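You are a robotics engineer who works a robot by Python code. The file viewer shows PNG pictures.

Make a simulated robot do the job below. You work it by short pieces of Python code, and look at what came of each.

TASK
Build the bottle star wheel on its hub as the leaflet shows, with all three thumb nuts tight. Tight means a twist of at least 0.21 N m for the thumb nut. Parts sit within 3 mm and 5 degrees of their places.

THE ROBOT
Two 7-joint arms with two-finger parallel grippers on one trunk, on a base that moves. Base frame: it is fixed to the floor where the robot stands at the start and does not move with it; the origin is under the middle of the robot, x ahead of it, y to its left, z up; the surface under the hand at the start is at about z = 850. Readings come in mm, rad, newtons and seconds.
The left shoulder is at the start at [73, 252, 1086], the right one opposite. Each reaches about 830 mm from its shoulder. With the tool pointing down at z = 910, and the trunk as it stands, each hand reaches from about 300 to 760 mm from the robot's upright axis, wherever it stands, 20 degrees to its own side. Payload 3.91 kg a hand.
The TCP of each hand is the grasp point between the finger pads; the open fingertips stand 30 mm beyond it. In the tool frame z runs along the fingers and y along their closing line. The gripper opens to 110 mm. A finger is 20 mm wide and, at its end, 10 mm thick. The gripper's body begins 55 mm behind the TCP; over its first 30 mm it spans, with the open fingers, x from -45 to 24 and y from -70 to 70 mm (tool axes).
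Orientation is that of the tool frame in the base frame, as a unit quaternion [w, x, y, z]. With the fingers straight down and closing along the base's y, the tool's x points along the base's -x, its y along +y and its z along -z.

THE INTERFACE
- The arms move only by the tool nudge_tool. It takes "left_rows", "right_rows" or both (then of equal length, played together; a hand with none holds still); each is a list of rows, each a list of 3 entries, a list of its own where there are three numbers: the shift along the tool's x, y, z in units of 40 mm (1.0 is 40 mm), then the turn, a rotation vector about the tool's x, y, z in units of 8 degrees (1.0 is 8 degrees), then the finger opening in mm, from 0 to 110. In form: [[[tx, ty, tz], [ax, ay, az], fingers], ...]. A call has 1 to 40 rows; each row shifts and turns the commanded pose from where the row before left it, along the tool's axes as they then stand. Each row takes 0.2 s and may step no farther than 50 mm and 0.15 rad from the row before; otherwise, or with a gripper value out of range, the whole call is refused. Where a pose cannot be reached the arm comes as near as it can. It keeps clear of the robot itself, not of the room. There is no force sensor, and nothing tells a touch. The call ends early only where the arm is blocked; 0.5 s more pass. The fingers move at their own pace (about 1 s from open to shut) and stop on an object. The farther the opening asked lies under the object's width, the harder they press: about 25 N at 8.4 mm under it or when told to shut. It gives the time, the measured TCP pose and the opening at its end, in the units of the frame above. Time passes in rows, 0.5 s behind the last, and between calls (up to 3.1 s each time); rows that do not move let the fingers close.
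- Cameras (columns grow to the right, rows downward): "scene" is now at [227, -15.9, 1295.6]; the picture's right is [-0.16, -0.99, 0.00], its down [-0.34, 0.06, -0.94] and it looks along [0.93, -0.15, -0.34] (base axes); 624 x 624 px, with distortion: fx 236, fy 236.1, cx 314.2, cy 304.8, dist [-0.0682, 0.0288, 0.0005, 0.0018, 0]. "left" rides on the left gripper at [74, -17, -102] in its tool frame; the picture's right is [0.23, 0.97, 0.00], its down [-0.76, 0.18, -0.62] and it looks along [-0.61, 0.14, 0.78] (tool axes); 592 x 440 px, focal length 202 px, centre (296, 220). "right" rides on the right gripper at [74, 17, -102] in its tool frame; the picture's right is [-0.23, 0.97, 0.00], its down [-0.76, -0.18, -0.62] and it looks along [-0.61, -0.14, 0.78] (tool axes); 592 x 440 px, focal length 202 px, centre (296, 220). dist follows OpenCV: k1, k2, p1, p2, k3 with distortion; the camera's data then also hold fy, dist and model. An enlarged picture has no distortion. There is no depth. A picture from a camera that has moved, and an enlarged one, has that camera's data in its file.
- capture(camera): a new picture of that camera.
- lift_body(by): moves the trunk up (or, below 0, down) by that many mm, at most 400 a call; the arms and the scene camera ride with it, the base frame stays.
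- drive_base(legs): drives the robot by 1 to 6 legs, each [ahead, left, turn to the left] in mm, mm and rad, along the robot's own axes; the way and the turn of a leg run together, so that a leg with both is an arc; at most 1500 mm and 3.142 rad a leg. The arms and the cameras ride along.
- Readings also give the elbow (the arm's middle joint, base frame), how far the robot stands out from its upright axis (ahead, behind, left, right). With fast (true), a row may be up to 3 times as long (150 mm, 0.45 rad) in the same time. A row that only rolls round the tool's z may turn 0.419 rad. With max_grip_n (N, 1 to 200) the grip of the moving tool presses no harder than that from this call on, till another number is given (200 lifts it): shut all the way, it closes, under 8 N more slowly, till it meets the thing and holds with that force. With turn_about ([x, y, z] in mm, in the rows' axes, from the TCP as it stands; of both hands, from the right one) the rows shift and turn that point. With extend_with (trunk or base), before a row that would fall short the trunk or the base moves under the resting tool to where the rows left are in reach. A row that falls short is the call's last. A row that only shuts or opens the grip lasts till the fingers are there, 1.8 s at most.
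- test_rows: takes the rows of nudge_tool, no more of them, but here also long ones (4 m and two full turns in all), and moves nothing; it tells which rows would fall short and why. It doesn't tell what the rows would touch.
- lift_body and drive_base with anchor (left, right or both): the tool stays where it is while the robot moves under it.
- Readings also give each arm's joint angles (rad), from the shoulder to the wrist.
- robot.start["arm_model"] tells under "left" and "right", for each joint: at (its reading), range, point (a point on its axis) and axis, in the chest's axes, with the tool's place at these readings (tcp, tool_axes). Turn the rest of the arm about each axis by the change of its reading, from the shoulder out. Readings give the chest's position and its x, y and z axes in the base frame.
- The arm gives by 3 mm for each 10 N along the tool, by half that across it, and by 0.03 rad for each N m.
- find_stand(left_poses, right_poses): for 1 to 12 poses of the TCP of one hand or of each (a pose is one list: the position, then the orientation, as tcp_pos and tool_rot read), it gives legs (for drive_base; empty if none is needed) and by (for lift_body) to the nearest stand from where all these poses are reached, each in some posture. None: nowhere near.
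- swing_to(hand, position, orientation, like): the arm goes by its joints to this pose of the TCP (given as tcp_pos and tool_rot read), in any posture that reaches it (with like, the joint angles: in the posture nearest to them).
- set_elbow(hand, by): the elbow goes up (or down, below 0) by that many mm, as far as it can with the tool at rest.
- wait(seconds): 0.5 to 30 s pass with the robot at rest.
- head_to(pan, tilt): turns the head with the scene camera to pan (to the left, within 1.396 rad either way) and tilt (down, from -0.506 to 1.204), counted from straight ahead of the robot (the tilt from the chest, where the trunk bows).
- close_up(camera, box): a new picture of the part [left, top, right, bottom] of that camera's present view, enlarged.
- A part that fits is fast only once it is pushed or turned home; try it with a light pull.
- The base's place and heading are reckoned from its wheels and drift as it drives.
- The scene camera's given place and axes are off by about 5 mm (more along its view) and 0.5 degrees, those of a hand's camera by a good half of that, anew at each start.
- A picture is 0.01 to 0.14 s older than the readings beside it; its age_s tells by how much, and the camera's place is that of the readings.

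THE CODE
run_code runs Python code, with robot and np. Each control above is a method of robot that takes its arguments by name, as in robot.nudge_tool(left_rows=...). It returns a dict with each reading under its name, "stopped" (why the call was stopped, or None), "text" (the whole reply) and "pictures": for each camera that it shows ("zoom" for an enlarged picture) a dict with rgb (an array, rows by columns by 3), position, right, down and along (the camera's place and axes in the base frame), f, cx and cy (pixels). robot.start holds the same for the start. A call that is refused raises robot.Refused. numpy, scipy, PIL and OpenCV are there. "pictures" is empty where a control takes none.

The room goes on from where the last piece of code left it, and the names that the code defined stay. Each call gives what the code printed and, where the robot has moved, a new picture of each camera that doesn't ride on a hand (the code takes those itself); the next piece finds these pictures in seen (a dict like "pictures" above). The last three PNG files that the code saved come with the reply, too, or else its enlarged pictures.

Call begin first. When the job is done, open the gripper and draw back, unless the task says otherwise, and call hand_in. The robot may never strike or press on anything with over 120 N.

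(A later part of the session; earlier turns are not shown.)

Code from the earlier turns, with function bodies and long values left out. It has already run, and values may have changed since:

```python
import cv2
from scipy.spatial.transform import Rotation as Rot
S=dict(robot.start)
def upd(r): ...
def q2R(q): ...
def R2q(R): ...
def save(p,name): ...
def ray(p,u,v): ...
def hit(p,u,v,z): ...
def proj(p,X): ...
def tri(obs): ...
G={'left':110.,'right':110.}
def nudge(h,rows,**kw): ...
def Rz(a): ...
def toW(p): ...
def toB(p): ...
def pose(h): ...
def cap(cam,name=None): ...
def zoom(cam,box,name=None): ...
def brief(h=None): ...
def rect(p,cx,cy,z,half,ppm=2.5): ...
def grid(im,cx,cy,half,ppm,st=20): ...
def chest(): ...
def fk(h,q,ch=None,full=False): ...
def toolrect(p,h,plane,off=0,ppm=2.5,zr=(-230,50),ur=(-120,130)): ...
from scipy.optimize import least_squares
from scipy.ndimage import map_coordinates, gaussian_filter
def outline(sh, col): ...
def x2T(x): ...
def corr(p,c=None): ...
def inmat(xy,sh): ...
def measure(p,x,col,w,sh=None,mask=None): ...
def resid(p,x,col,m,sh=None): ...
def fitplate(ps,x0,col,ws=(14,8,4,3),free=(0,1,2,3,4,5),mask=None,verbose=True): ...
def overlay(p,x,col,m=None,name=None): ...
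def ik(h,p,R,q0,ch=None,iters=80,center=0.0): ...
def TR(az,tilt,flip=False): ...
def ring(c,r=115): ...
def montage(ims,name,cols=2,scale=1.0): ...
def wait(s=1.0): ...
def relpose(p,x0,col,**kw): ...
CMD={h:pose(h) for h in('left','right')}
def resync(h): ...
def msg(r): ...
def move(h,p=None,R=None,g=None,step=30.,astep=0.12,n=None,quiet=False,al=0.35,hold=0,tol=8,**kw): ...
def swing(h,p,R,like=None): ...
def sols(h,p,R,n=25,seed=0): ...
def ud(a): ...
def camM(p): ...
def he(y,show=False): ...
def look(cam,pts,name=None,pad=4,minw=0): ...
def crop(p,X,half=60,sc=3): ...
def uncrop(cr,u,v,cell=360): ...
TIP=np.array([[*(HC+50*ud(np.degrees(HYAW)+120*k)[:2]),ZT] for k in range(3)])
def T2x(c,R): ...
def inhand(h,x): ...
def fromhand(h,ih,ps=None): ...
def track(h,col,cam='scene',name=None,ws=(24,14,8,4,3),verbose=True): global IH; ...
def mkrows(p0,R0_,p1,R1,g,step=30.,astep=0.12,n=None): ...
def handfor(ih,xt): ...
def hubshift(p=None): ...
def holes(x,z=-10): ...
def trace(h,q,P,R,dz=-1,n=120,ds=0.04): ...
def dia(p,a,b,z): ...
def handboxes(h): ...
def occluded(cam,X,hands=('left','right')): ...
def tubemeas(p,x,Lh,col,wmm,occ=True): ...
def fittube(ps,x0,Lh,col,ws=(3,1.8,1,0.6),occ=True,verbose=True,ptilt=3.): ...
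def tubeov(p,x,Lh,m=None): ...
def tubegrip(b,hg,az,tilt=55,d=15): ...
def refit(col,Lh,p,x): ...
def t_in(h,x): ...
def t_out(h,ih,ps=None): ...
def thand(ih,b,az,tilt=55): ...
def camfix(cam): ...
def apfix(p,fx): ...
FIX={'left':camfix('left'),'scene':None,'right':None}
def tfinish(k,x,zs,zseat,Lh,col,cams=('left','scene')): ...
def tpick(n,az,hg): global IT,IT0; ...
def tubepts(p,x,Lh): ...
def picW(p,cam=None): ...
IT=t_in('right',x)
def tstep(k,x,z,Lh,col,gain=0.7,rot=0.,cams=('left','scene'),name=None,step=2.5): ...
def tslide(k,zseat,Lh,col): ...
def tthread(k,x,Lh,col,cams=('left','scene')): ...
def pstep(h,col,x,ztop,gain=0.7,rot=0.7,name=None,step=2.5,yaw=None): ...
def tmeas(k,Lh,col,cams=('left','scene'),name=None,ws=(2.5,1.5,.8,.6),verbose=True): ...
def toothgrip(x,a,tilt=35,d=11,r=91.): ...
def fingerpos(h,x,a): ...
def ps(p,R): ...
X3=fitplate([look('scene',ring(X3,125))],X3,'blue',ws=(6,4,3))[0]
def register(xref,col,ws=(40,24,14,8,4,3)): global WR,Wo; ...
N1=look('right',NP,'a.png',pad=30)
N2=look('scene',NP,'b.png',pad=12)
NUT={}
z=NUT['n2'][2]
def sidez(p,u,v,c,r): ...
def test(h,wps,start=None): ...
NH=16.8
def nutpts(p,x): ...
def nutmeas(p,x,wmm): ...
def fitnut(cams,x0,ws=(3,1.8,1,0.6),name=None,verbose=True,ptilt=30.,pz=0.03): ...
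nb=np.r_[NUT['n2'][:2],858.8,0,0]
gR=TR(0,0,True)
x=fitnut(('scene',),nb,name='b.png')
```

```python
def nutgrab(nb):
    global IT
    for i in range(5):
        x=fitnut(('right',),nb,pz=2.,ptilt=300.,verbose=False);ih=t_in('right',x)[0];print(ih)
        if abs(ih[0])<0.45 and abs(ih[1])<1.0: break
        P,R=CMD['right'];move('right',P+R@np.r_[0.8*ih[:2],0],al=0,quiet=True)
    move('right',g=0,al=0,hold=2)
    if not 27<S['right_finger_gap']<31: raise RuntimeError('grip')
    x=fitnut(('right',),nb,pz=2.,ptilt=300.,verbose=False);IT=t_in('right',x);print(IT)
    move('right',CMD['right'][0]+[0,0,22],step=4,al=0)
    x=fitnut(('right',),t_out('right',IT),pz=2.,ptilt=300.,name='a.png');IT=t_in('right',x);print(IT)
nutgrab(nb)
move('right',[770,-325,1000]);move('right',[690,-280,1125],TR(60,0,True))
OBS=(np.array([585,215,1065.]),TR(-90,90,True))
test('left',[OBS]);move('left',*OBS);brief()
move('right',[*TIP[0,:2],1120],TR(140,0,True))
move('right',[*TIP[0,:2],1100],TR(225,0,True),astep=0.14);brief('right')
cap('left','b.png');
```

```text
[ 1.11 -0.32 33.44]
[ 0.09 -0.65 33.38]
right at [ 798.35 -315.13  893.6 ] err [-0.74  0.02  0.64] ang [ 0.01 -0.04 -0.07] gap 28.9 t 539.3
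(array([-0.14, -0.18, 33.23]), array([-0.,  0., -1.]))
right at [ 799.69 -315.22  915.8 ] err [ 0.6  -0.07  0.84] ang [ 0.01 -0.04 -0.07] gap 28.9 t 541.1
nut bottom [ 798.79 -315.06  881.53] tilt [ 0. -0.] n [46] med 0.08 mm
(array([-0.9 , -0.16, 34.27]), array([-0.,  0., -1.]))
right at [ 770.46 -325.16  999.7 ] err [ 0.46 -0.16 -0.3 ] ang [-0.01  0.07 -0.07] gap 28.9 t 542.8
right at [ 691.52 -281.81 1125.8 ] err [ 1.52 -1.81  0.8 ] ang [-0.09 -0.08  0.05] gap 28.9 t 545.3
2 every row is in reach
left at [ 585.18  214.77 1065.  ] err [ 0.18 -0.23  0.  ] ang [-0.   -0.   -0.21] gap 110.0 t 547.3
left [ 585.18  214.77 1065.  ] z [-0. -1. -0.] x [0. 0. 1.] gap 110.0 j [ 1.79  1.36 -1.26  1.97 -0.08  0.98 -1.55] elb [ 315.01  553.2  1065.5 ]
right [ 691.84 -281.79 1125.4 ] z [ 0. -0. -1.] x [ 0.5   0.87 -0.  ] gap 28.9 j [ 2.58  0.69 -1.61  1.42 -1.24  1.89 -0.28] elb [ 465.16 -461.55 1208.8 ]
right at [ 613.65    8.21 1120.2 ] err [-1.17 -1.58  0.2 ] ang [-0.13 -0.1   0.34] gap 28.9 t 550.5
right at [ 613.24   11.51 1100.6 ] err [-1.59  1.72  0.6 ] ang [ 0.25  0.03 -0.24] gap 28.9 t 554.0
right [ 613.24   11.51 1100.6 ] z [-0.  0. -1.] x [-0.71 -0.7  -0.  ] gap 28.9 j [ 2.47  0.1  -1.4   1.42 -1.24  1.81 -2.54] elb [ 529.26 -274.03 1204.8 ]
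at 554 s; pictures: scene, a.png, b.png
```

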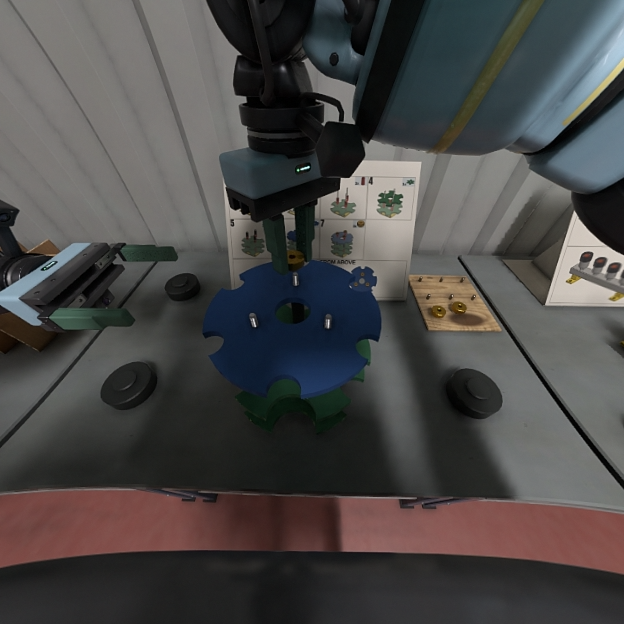

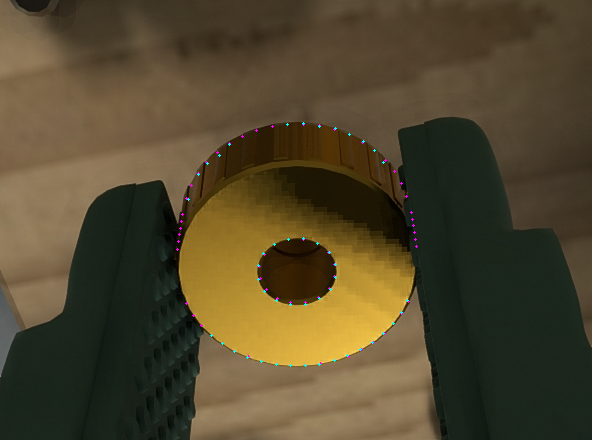

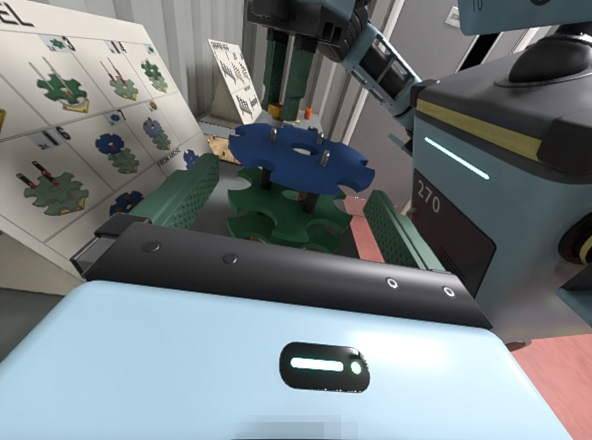

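```python
move('left',[585,185,1045],TR(-90,95,True))
XREF=X3.copy();REFCOL='blue'
FIX['left']=None;FIX['scene']=None
FIX['left']=camfix('left');fs=camfix('scene')
x=fitnut(('left','scene'),t_out('right',IT),name='a.png');print(x[:3]-TIP[0],t_in('right',x))
x1=fitnut(('right',),t_out('right',IT),name='b.png');print(x1[:3]-TIP[0],t_in('right',x1))
```

```text
left at [ 584.41  182.11 1045.4 ] err [-0.59 -2.89  0.4 ] ang [ 0.21 -0.04 -0.23] gap 110.0 t 554.8
left fix at tips [-0.84 -0.1   1.13] n 204
scene fix at tips [ 0.04 -0.05  0.03] n 217
nut bottom [ 612.8    11.32 1066.32] tilt [ 0.35 -0.35] n [26, 38] med 0.06 mm
[-2.02  1.53 12.22] (array([ 0.49,  0.26, 34.28]), array([ 0.01,  0.  , -1.  ]))
nut bottom [ 613.35   11.23 1068.07] tilt [-0.95  0.24] n [48] med 0.04 mm
[-1.47  1.44 13.97] (array([ 0.16, -0.18, 32.53]), array([-0.02,  0.01, -1.  ]))
at 555 s; pictures: scene, a.png, b.png
```

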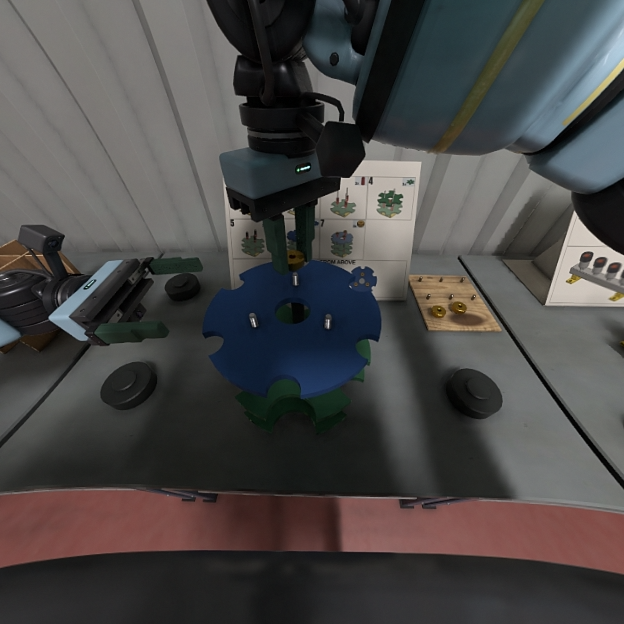

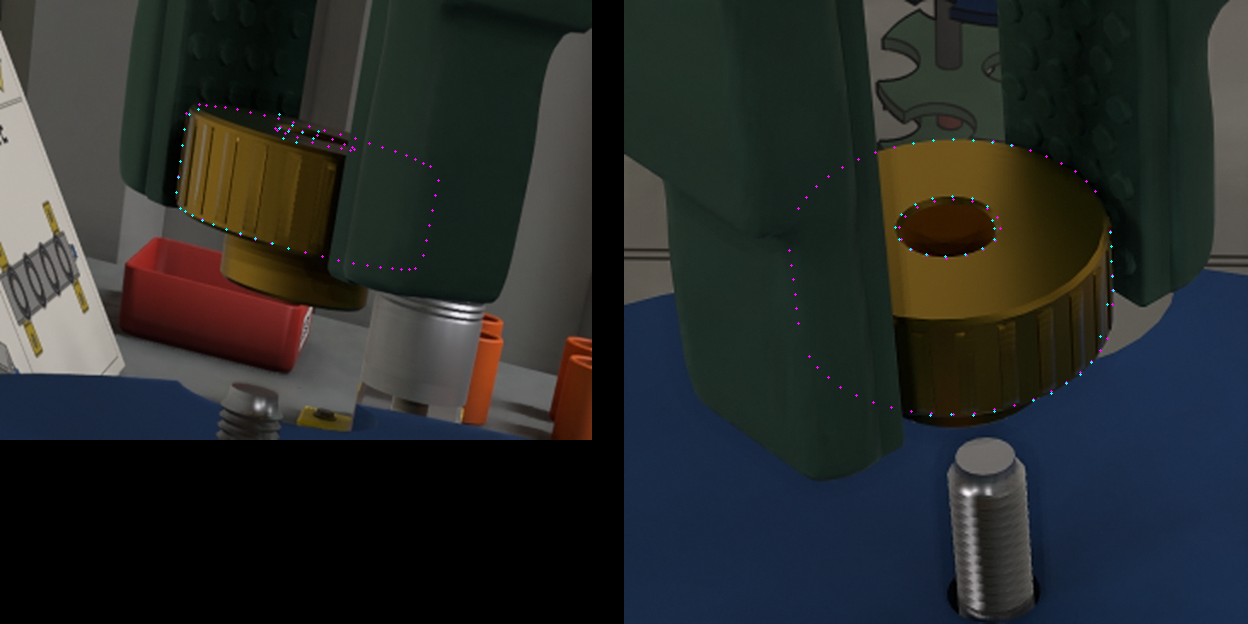

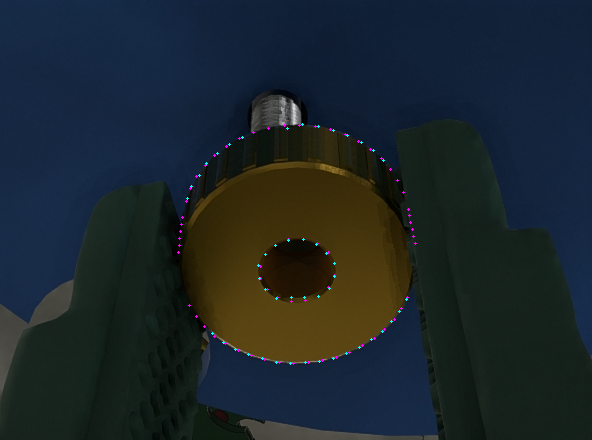

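```python
IT=(np.array([0.,0,33.5]),np.array([0,0,-1.]))
def nmeas(k,name=None,cams=('left','scene'),x0=None):
    x=fitnut(cams,t_out('right',IT) if x0 is None else x0,ws=(2.5,1.5,.8,.6),name=name,verbose=False)
    print('off',x[:2]-TIP[k,:2],'z %.2f'%x[2],'tilt',np.degrees(x[3:]),'cmd z %.1f'%(CMD['right'][0][2]-33.5),'hand err',pose('right')[0]-CMD['right'][0],'gap',S['right_finger_gap'])
    return x
def nstep(k,x,dz,gain=0.7,name=None):
    P,R=CMD['right'];move('right',P+np.r_[np.clip(gain*(TIP[k,:2]-x[:2]),-2,2),dz],al=0,step=2,quiet=True)
    return nmeas(k,name)
x=nstep(0,x,1059.5-x[2])
for i in range(6):
    x=nstep(0,x,1056.5-x[2])
    if np.linalg.norm(x[:2]-TIP[0,:2])<0.7: break
for i in range(5):
    x=nstep(0,x,-2,gain=0.3,name='a.png')
    if x[2]-(CMD['right'][0][2]-33.5)>2.5: break
```

```text
off [-0.03  0.65] z 1058.49 tilt [ 0.2  -0.78] cmd z 1059.9 hand err [-1.15  0.67 -0.59] gap 28.9
off [-0.04 -0.5 ] z 1057.31 tilt [ 0.16 -0.79] cmd z 1057.9 hand err [-0.98 -0.63  0.9 ] gap 28.9
off [1.11 0.59] z 1055.38 tilt [ 0.07 -0.47] cmd z 1055.9 hand err [0.47 0.92 1.  ] gap 28.9
off [1.09 0.11] z 1053.49 tilt [ 0.1  -0.46] cmd z 1053.9 hand err [0.14 0.6  0.  ] gap 28.9
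off [0.42 0.04] z 1051.95 tilt [-0.33 -0.11] cmd z 1051.9 hand err [-0.53 -0.87  2.2 ] gap 28.9
off [0.81 0.52] z 1049.73 tilt [-0.42 -0.17] cmd z 1049.9 hand err [0.16 0.89 1.  ] gap 28.9
off [ 0.23 -0.23] z 1047.17 tilt [ 0.05 -0.29] cmd z 1047.9 hand err [ 0.22  0.21 -0.4 ] gap 28.9
at 560 s; pictures: scene, a.png
```

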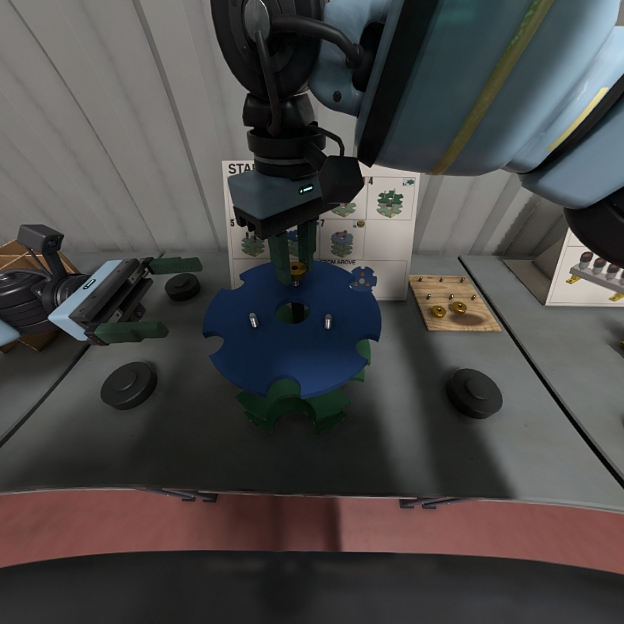

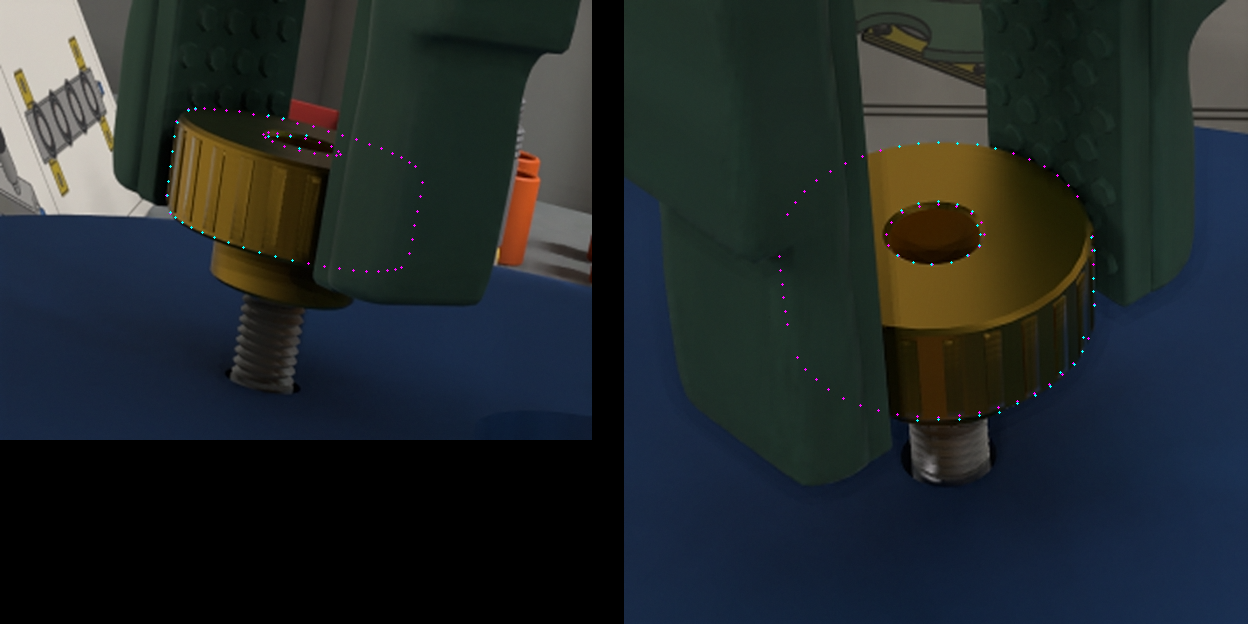

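```python
for i in range(7):
    x=nstep(0,x,-1.5,gain=0.3,name='a.png')
    if x[2]-(CMD['right'][0][2]-33.5)>2.0 or x[2]<1036.5: break
```

```text
off [0.27 0.17] z 1046.37 tilt [ 0.05 -0.29] cmd z 1046.4 hand err [-0.85  1.29  1.  ] gap 28.9
off [0.31 0.06] z 1045.18 tilt [-0.36 -0.1 ] cmd z 1044.9 hand err [-0.41  0.74  0.8 ] gap 28.9
off [ 0.08 -0.17] z 1043.93 tilt [ 0.08 -0.22] cmd z 1043.4 hand err [0.08 0.59 1.7 ] gap 28.9
off [ 0.69 -0.37] z 1040.40 tilt [-1.1  -0.02] cmd z 1041.9 hand err [ 0.59  0.42 -0.8 ] gap 28.8
off [ 0.88 -0.23] z 1040.30 tilt [ 0.18 -0.51] cmd z 1040.4 hand err [0.8  0.31 0.7 ] gap 28.6
off [ 0.89 -0.26] z 1040.33 tilt [-0.27 -0.22] cmd z 1038.9 hand err [1.06 0.24 2.1 ] gap 28.6
off [ 0.92 -0.19] z 1040.31 tilt [-0.21 -0.26] cmd z 1037.4 hand err [1.23 0.12 3.5 ] gap 28.6
at 564 s; pictures: scene, a.png
```

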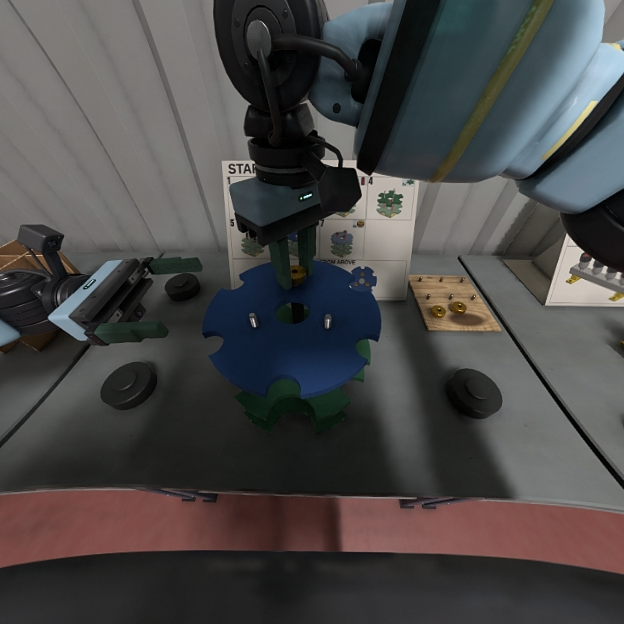

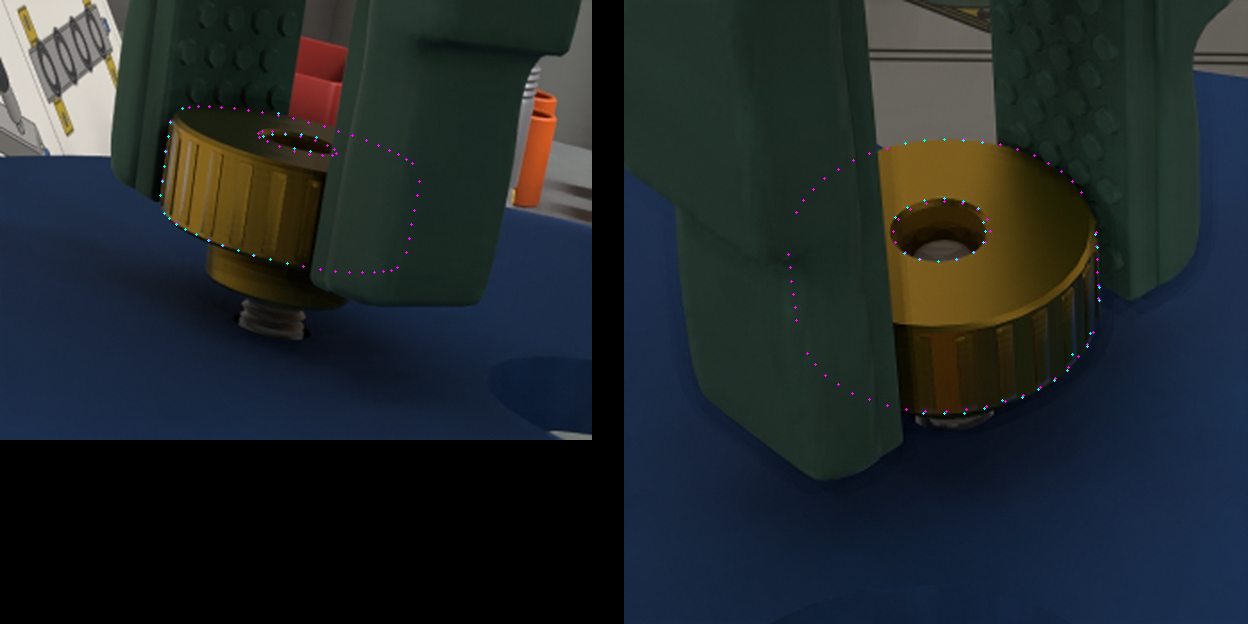

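```python
def roll(a,dz=0.,per=0.14,**kw):
    """turn about the tool axis by a rad (clockwise from above if positive), sinking dz"""
    n=int(np.ceil(abs(a)/per));P,R=CMD['right']
    rows=[[[0.,0.,float(dz/n/40)],[0.,0.,float(np.degrees(a/n)/8)],float(G['right'])]]*n
    r=nudge('right',rows,**kw)
    if msg(r): print('MSG',msg(r));resync('right');raise RuntimeError('roll short')
    CMD['right']=(P+dz*R[:,2],R@Rz(a))
def rollerr(): return Rot.from_matrix(CMD['right'][1].T@pose('right')[1]).as_rotvec()[2]
move('right',CMD['right'][0]+[-0.4,0,1.2],al=0,quiet=True)
print('j7',S['right_joint angles'][6],rollerr())
for i in range(3):
    roll(np.pi/2,0.3);x=nmeas(0,'a.png');print('   j7',S['right_joint angles'][6],'rollerr %.4f'%rollerr())
```

```text
j7 -2.52 0.00470726796729524
off [-0.39 -0.31] z 1041.02 tilt [ 0.08 -0.53] cmd z 1038.3 hand err [1.56 1.83 1.1 ] gap 27.1
   j7 -0.995 rollerr -0.0020
off [1.6 0.2] z 1039.31 tilt [ 0.31 -0.57] cmd z 1038.0 hand err [2.76 1.57 0.7 ] gap 27.1
   j7 0.485 rollerr -0.0035
off [ 0.98 -0.18] z 1039.51 tilt [-0.31 -1.32] cmd z 1037.7 hand err [ 3.48 -0.4   0.7 ] gap 27.1
   j7 2.054 rollerr -0.0020
at 572 s; pictures: scene, a.png
```

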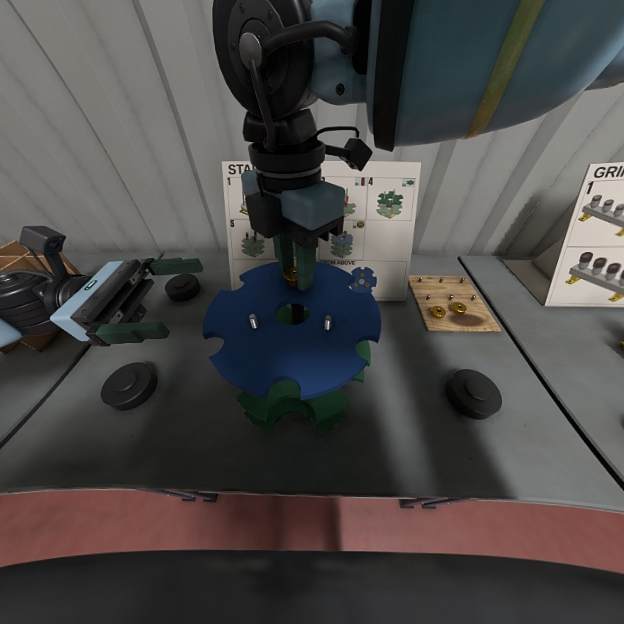

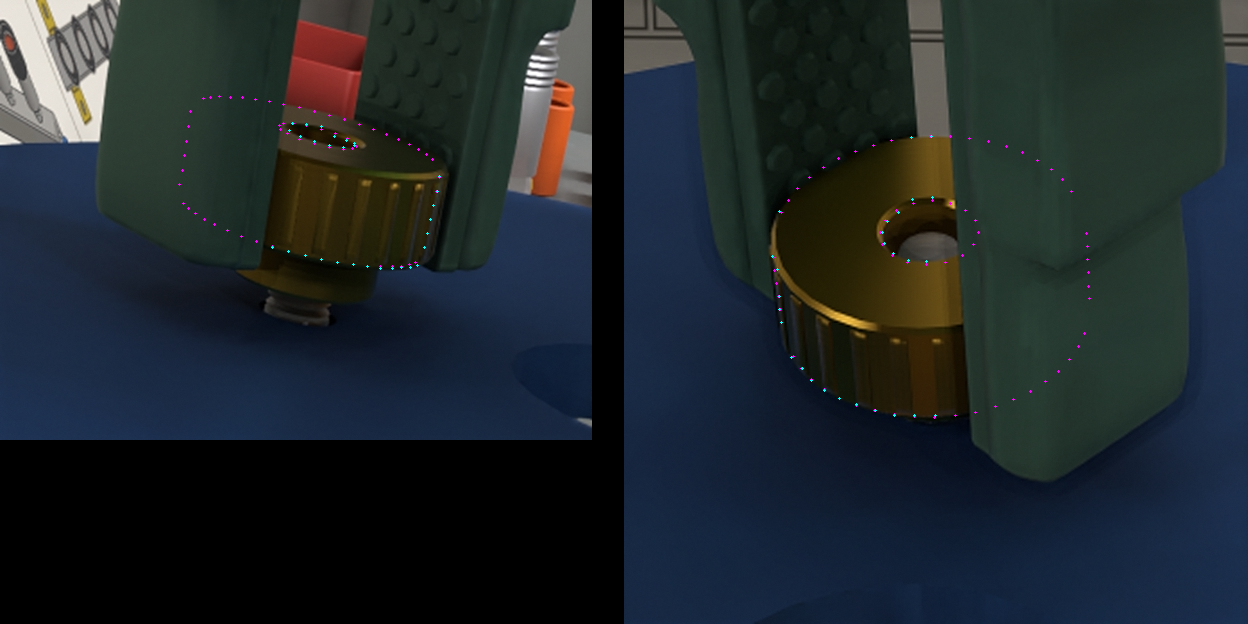

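```python
move('right',CMD['right'][0]+[2,0,1.5],al=0,quiet=True);x=nmeas(0)
move('right',CMD['right'][0]+[0,0,2.5],al=0,quiet=True);x=nmeas(0,x0=x)
move('right',CMD['right'][0]+[0,0,-2.5],al=0,quiet=True)
move('right',g=44,al=0,hold=1);x=nmeas(0,'a.png',x0=x)
roll(-(S['right_joint angles'][6]+2.4),per=0.35);brief('right');print(pose('right')[0]-CMD['right'][0])
x=nmeas(0,'b.png',x0=x)
```

```text
off [2.75 0.09] z 1038.93 tilt [-0.19 -4.21] cmd z 1039.2 hand err [ 1.57 -0.36 -0.8 ] gap 27.1
off [ 1.05 -2.51] z 1040.19 tilt [-7.56 -2.57] cmd z 1041.7 hand err [ 1.67 -0.32 -3.3 ] gap 27.1
right at [ 614.67    9.4  1074.3 ] err [-0.61  0.45  1.6 ] ang [-0.09 -0.01  0.12] gap 44.2 t 574.2
off [ 0.73 -2.51] z 1040.27 tilt [-7.62 -2.5 ] cmd z 1039.2 hand err [-0.61  0.45  1.6 ] gap 44.2
right [ 614.96    8.98 1073.  ] z [ 0.  0. -1.] x [-0.87 -0.5   0.  ] gap 44.2 j [ 2.44  0.12 -1.44  1.46 -1.26  1.77 -2.27] elb [ 533.22 -280.61 1193.1 ]
[-0.33  0.03  0.3 ]
off [0.64 0.11] z 1039.73 tilt [-0.41 -0.68] cmd z 1039.2 hand err [-0.33  0.03  0.3 ] gap 44.2
at 577 s; pictures: scene, a.png, b.png
```

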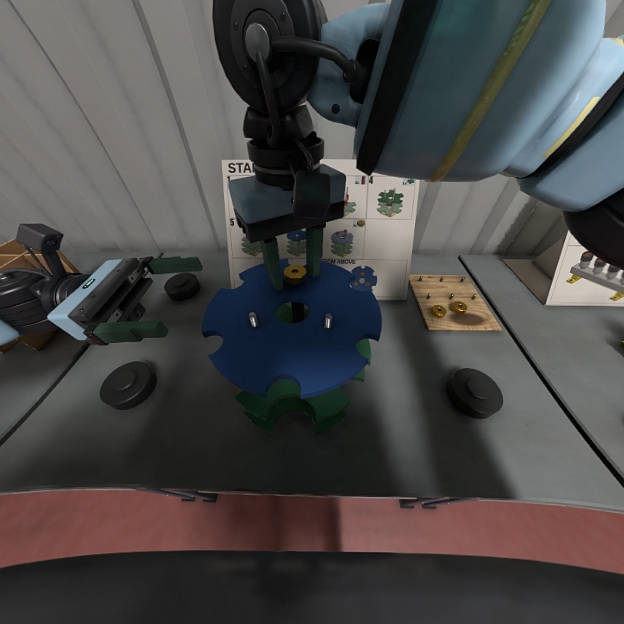

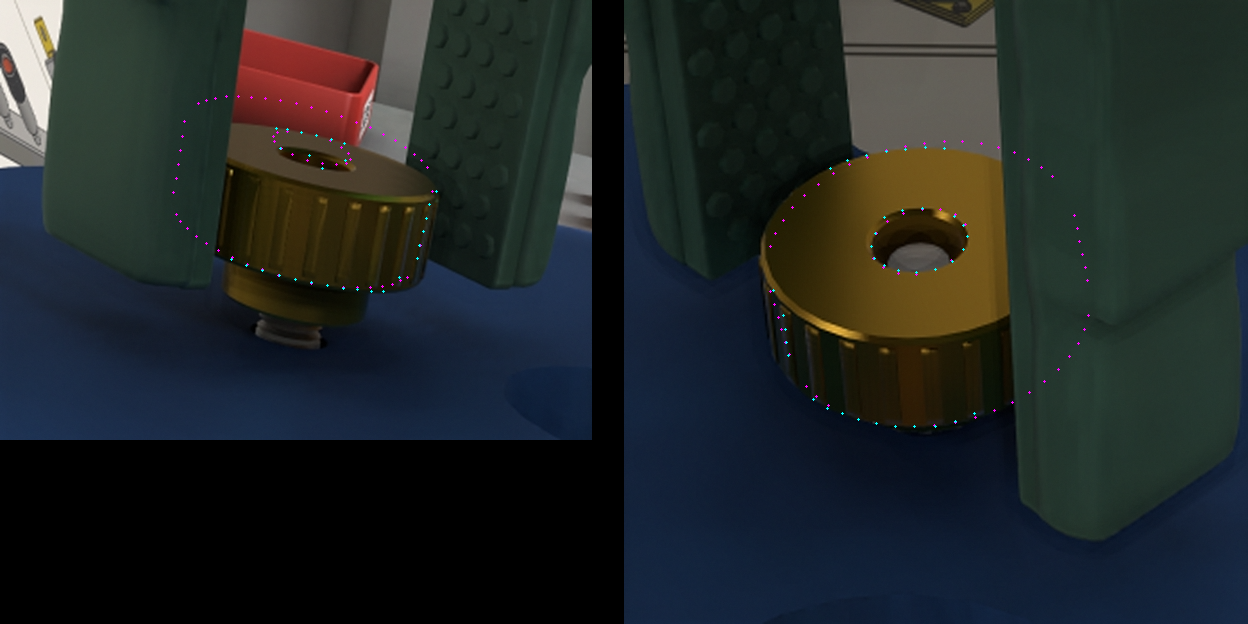

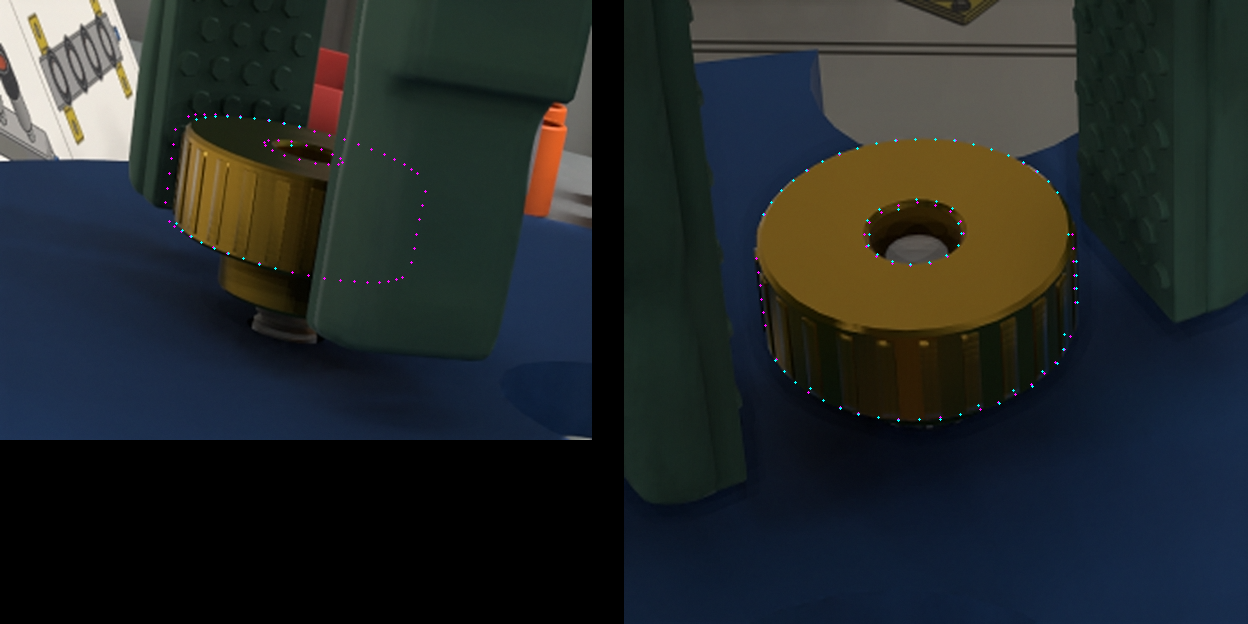

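```python
def nutz(k,z0,cam='scene',name=None):
    x=np.r_[TIP[k,:2],z0,0,0]
    p=apfix(look(cam,np.r_[ring(x[:3]-[0,0,8],22),ring(x[:3]+[0,0,20],22)],pad=4),FIX[cam])
    for w in (2,1.2,.8):
        m=nutmeas(p,x,w)
        def f(y):
            xx=np.r_[TIP[k,:2]+y[:2],y[2],0,0]
            return np.r_[np.einsum('ij,ij->i',proj(p,nutpts(p,xx)[0][m['ok']])-m['uv'],m['nv'])/m['ppm'],y[:2]*1.0]
        s=least_squares(f,np.r_[x[:2]-TIP[k,:2],x[2]],loss='soft_l1',f_scale=0.15);x=np.r_[TIP[k,:2]+s.x[:2],s.x[2],0,0]
    if name: save(p,name)
    return x[2],p
def center(k,z):
    """open fingers: put the TCP on the rod's axis"""
    for i in range(3):
        e=np.r_[TIP[k,:2],z+33.5]-pose('right')[0];e2=np.r_[TIP[k,:2],z+33.5]-CMD['right'][0]
        d=0.5*e+0.2*e2
        if np.linalg.norm(d[:2])<0.5 and abs(d[2])<0.7: break
        move('right',CMD['right'][0]+d,al=0,quiet=True)
def stroke(k,z,a=4.6,segs=1):
    center(k,z)
    move('right',g=0,al=0,hold=1,quiet=True)
    for i in range(segs):
        roll(a/segs,a/segs*1.25/(2*np.pi))
        print('   j7',S['right_joint angles'][6],'rollerr %.4f'%rollerr(),'hand err',pose('right')[0]-CMD['right'][0],'gap',S['right_finger_gap'])
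    move('right',g=44,al=0,hold=1,quiet=True);print('   open: j7',S['right_joint angles'][6],'rollerr %.4f'%rollerr())
    roll(-a,per=0.35)
    z,p=nutz(k,z-0.9,name='a.png');print('nut z %.2f'%z);return z
z,p=nutz(0,1039.5);print(z)
for i in range(2): z=stroke(0,z)
```

```text
1040.275113027536
   j7 2.211 rollerr 0.0022 hand err [ 0.36  0.36 -0.32] gap 28.9
   open: j7 2.215 rollerr 0.0038
nut z 1039.19
   j7 2.208 rollerr 0.0066 hand err [ 0.81 -2.09  0.74] gap 29.1
   open: j7 2.204 rollerr -0.0006
nut z 1038.30
at 604 s; pictures: scene, a.png
```

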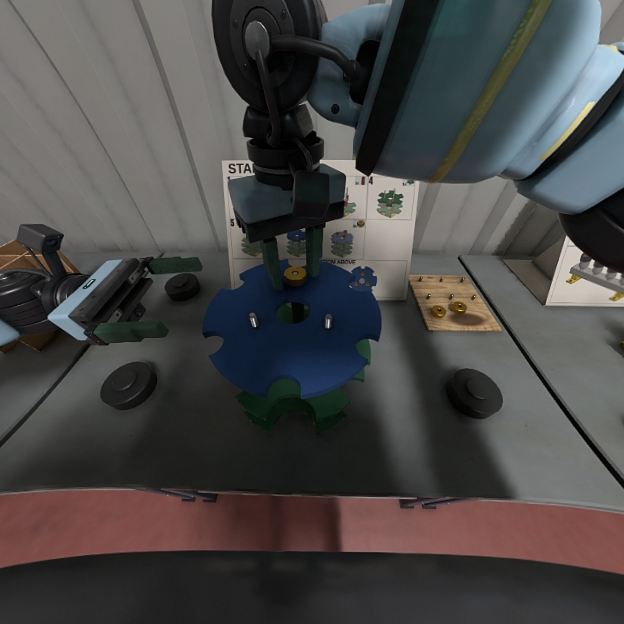

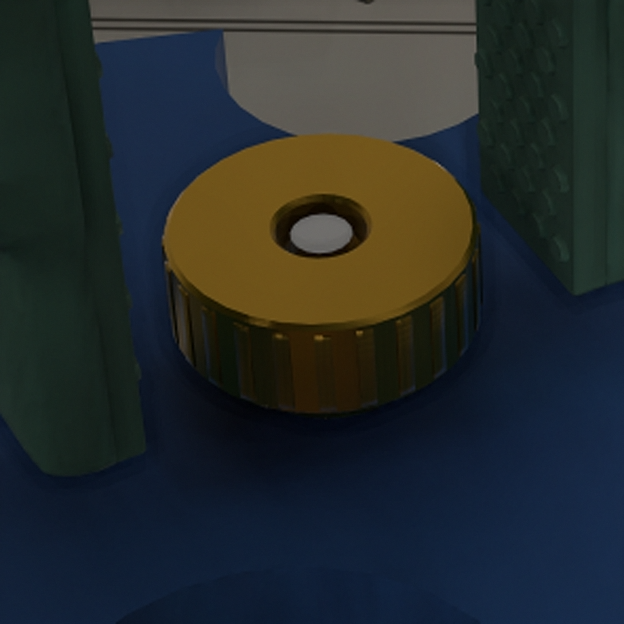

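```python
z=stroke(0,z-0.4)
def knurl(h='right'):
    p=corr(zoom(h,[255,150,345,217]));return p
def handyaw():
    p=look('right',ring(XREF,118));x,ms=fitplate([p],XREF,'blue',ws=(8,4,3),verbose=False,mask=lambda L,uv:~occluded(p['position'],L@x2T(XREF)[1].T+XREF[:3]))
    Rt=x2T(XREF)[1]@x2T(x)[1].T@p['R'];return Rot.from_matrix(CMD['right'][1].T@Rt).as_rotvec()[2],len(ms[0]['idx'])
center(0,z-0.4);move('right',g=0,al=0,hold=1,quiet=True)
KN=[knurl()]
for i in range(8):
    roll(0.56,0.05);KN.append(knurl());print('j7',S['right_joint angles'][6],'rollerr %.4f'%rollerr(),'vis',handyaw(),'hand err',pose('right')[0]-CMD['right'][0],'gap',S['right_finger_gap'])
montage(KN,'b.png',3,0.7)
```

```text
j7 2.211 rollerr 0.0054 hand err [-1.59  0.18  3.  ] gap 28.9
   open: j7 2.21 rollerr 0.0038
nut z 1037.29
j7 -1.709 rollerr -0.0028 vis (np.float64(-0.003025196837545571), 154) hand err [2.02 0.42 2.47] gap 27.1
j7 -1.164 rollerr 0.0029 vis (np.float64(0.003075641942446727), 153) hand err [2.08 0.55 2.42] gap 27.1
j7 -0.621 rollerr 0.0033 vis (np.float64(0.0013205360384453194), 155) hand err [2.17 0.59 2.37] gap 27.1
j7 -0.082 rollerr 0.0045 vis (np.float64(0.0014291311295723144), 164) hand err [2.35 0.67 2.32] gap 27.1
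j7 0.45 rollerr 0.0032 vis (np.float64(0.0008591305124907154), 143) hand err [2.39 0.57 2.27] gap 27.1
j7 0.963 rollerr -0.0028 vis (np.float64(-0.004046064086790223), 125) hand err [2.47 0.39 2.22] gap 27.1
j7 1.531 rollerr 0.0011 vis (np.float64(0.0013579009520905622), 133) hand err [-0.17  0.47  1.57] gap 27.1
j7 2.082 rollerr 0.0038 vis (np.float64(0.004977802351279015), 135) hand err [-0.22  0.34  1.52] gap 27.1
at 628 s; pictures: scene, a.png, b.png
```

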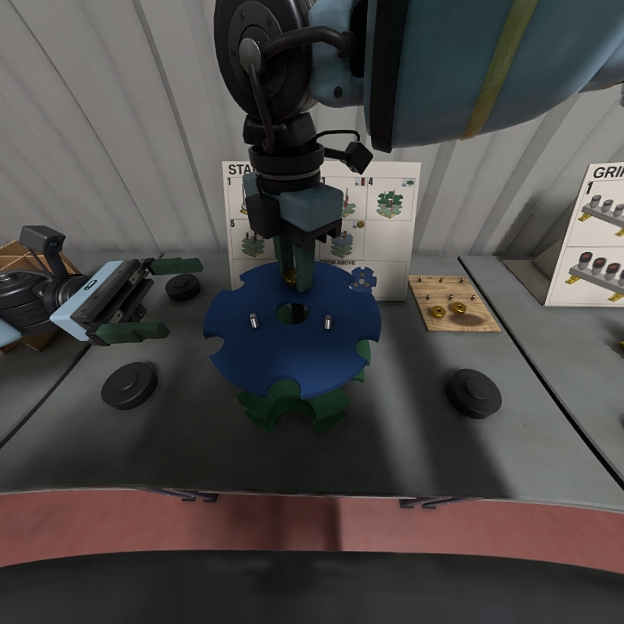

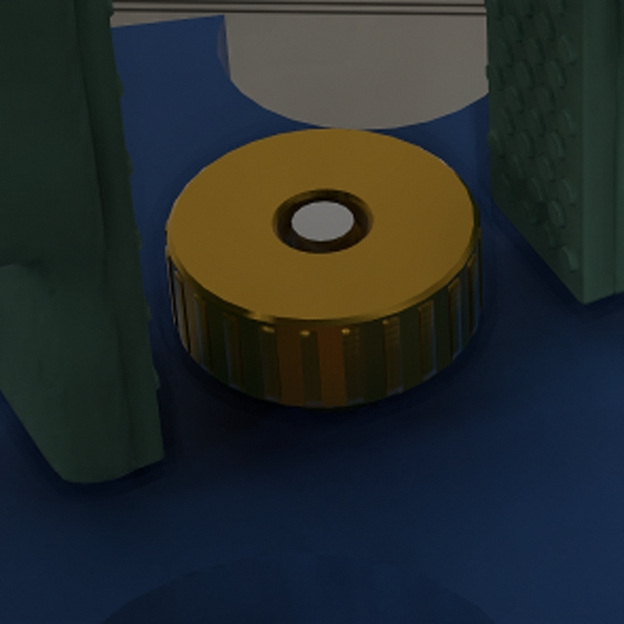

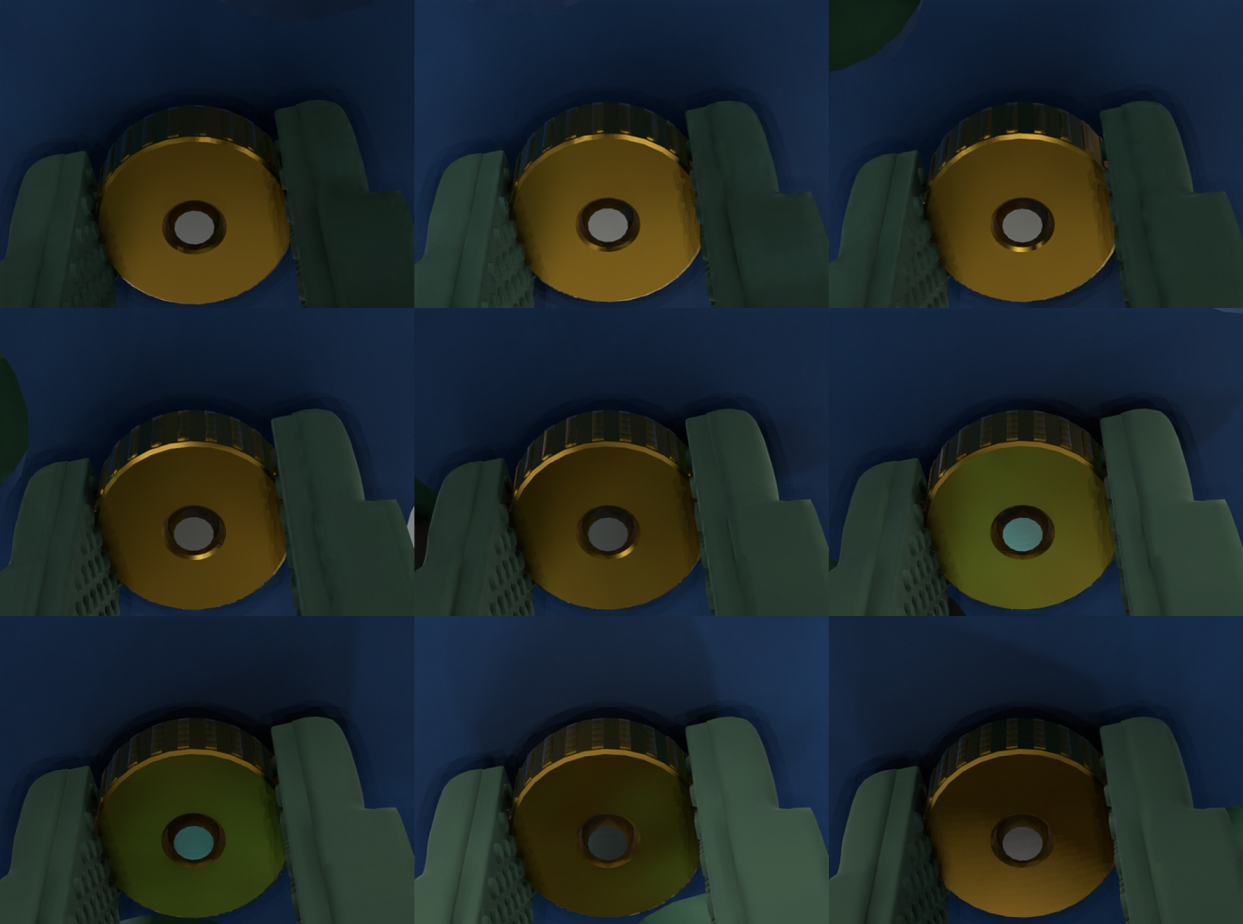

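```python
move('right',g=44,al=0,hold=1,quiet=True);roll(-4.48,per=0.35)
z,p=nutz(0,z-0.9,name='a.png');print(z)
def tightsteps(k,z,n=11,da=0.393):
    center(k,z);move('right',g=0,al=0,hold=1,quiet=True)
    KN=[knurl()]
    for i in range(n):
        roll(da,0.02);KN.append(knurl());print('j7',S['right_joint angles'][6],'rollerr %.4f'%rollerr(),'vis %.4f %d'%handyaw(),'hand err',pose('right')[0]-CMD['right'][0],'gap',S['right_finger_gap'])
        if rollerr()<-0.03: break
    montage([q['rgb'][120:280,110:460] for q in KN],'b.png',3)
    return KN
KN=tightsteps(0,z)
```

```text
1036.4937850020476
j7 -1.876 rollerr -0.0006 vis -0.0028 161 hand err [-1.85  0.61  4.56] gap 28.5
j7 -1.496 rollerr -0.0001 vis -0.0016 156 hand err [-0.65  1.11  3.78] gap 28.5
j7 -1.115 rollerr -0.0022 vis -0.0048 152 hand err [-0.43  1.64  3.7 ] gap 28.7
j7 -0.737 rollerr -0.0004 vis -0.0004 147 hand err [0.78 1.06 5.72] gap 28.7
j7 -0.361 rollerr -0.0036 vis -0.0011 175 hand err [1.24 1.26 5.64] gap 28.7
j7 0.016 rollerr 0.0009 vis 0.0013 155 hand err [0.42 2.43 3.86] gap 28.7
j7 0.389 rollerr 0.0008 vis 0.0032 143 hand err [0.71 2.01 3.68] gap 28.7
j7 0.747 rollerr -0.0029 vis -0.0018 145 hand err [0.02 1.07 4.3 ] gap 28.7
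j7 1.138 rollerr 0.0012 vis 0.0002 118 hand err [0.03 0.53 4.22] gap 28.8
j7 1.534 rollerr -0.0007 vis -0.0019 135 hand err [1.23 1.03 4.44] gap 29.3
j7 1.932 rollerr 0.0087 vis 0.0093 137 hand err [-0.78  1.16  4.36] gap 28.1
at 646 s; pictures: scene, a.png, b.png
```

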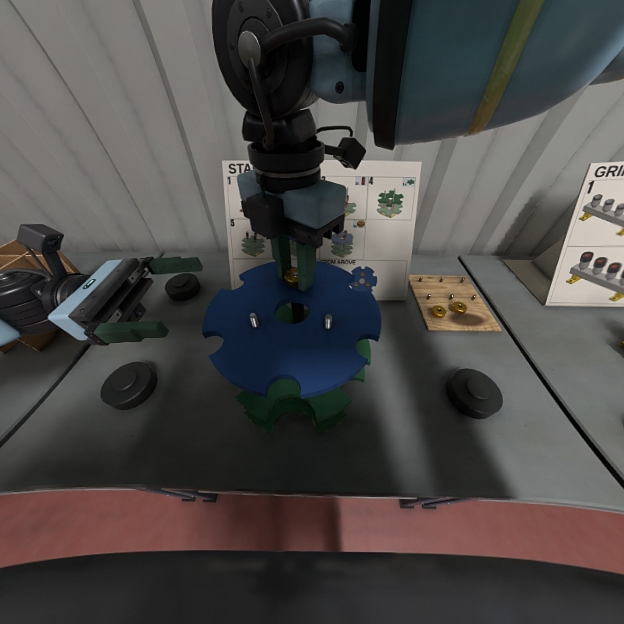

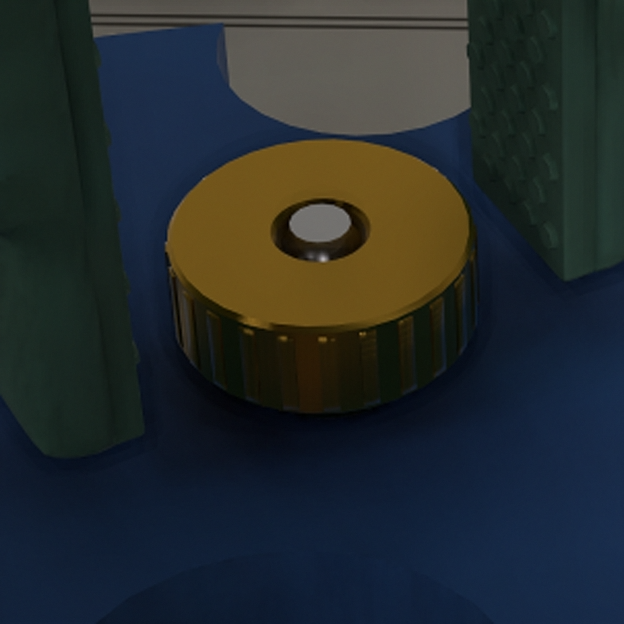

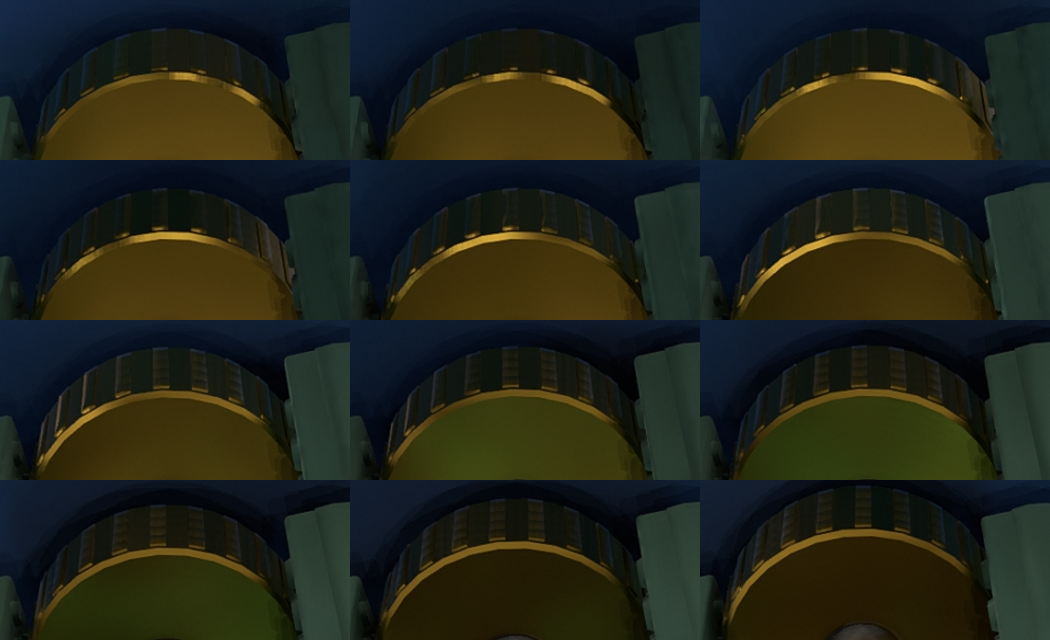

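```python
move('right',g=44,al=0,hold=1,quiet=True);print('open rollerr %.4f'%rollerr(),'vis %.4f %d'%handyaw(),pose('right')[0]-CMD['right'][0])
roll(-3.9,per=0.35)
z,p=nutz(0,1036,name='a.png');print(z)
move('right',[*(CMD['right'][0][:2]),1035.7+34],al=0);center(0,1036.2);print(CMD['right'][0],pose('right')[0])
print('free vis %.4f %d'%handyaw())
move('right',g=0,al=0,hold=1,quiet=True);print('shut vis %.4f %d'%handyaw(),S['right_joint angles'][6])
KN=[knurl()]
for i in range(11):
    roll(0.035,0);KN.append(knurl());print('j7',S['right_joint angles'][6],'rollerr %.4f'%rollerr(),'vis %.4f %d'%handyaw(),'hand err',pose('right')[0]-CMD['right'][0],'gap',S['right_finger_gap'])
montage([q['rgb'][120:280,110:460] for q in KN],'b.png',3)
```

```text
open rollerr -0.0002 vis 0.0038 132 [-1.03  1.49  3.96]
1035.8524807197684
right at [ 616.44    8.3  1074.6 ] err [ 1.3  -0.67  4.9 ] ang [-0.09 -0.01  0.14] gap 43.9 t 649.8
[ 614.27    9.88 1067.25] [ 614.53    9.99 1070.4 ]
free vis 0.0006 163
shut vis 0.0052 156 -1.831
j7 -1.796 rollerr 0.0054 vis 0.0038 151 hand err [ 1.1  -1.38  4.25] gap 27.3
j7 -1.77 rollerr -0.0053 vis -0.0059 147 hand err [ 0.5  -0.98  3.05] gap 27.3
j7 -1.737 rollerr -0.0058 vis -0.0059 154 hand err [ 0.46 -0.89  3.05] gap 27.3
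j7 -1.705 rollerr -0.0102 vis -0.0084 151 hand err [ 0.46 -0.89  3.05] gap 27.3
j7 -1.669 rollerr -0.0079 vis -0.0097 155 hand err [ 0.46 -0.89  3.05] gap 27.3
j7 -1.635 rollerr -0.0099 vis -0.0119 157 hand err [ 0.52 -0.76  3.05] gap 27.3
j7 -1.597 rollerr -0.0055 vis -0.0051 158 hand err [ 0.42 -0.8   3.05] gap 27.3
j7 -1.562 rollerr -0.0051 vis -0.0063 158 hand err [ 0.48 -0.66  3.05] gap 27.3
j7 -1.532 rollerr -0.0091 vis -0.0093 159 hand err [ 0.48 -0.66  3.05] gap 27.3
j7 -1.494 rollerr -0.0061 vis -0.0058 155 hand err [ 0.48 -0.66  3.05] gap 27.3
j7 -1.464 rollerr -0.0114 vis -0.0116 154 hand err [ 0.48 -0.66  3.05] gap 27.3
at 657 s; pictures: scene, a.png, b.png
```

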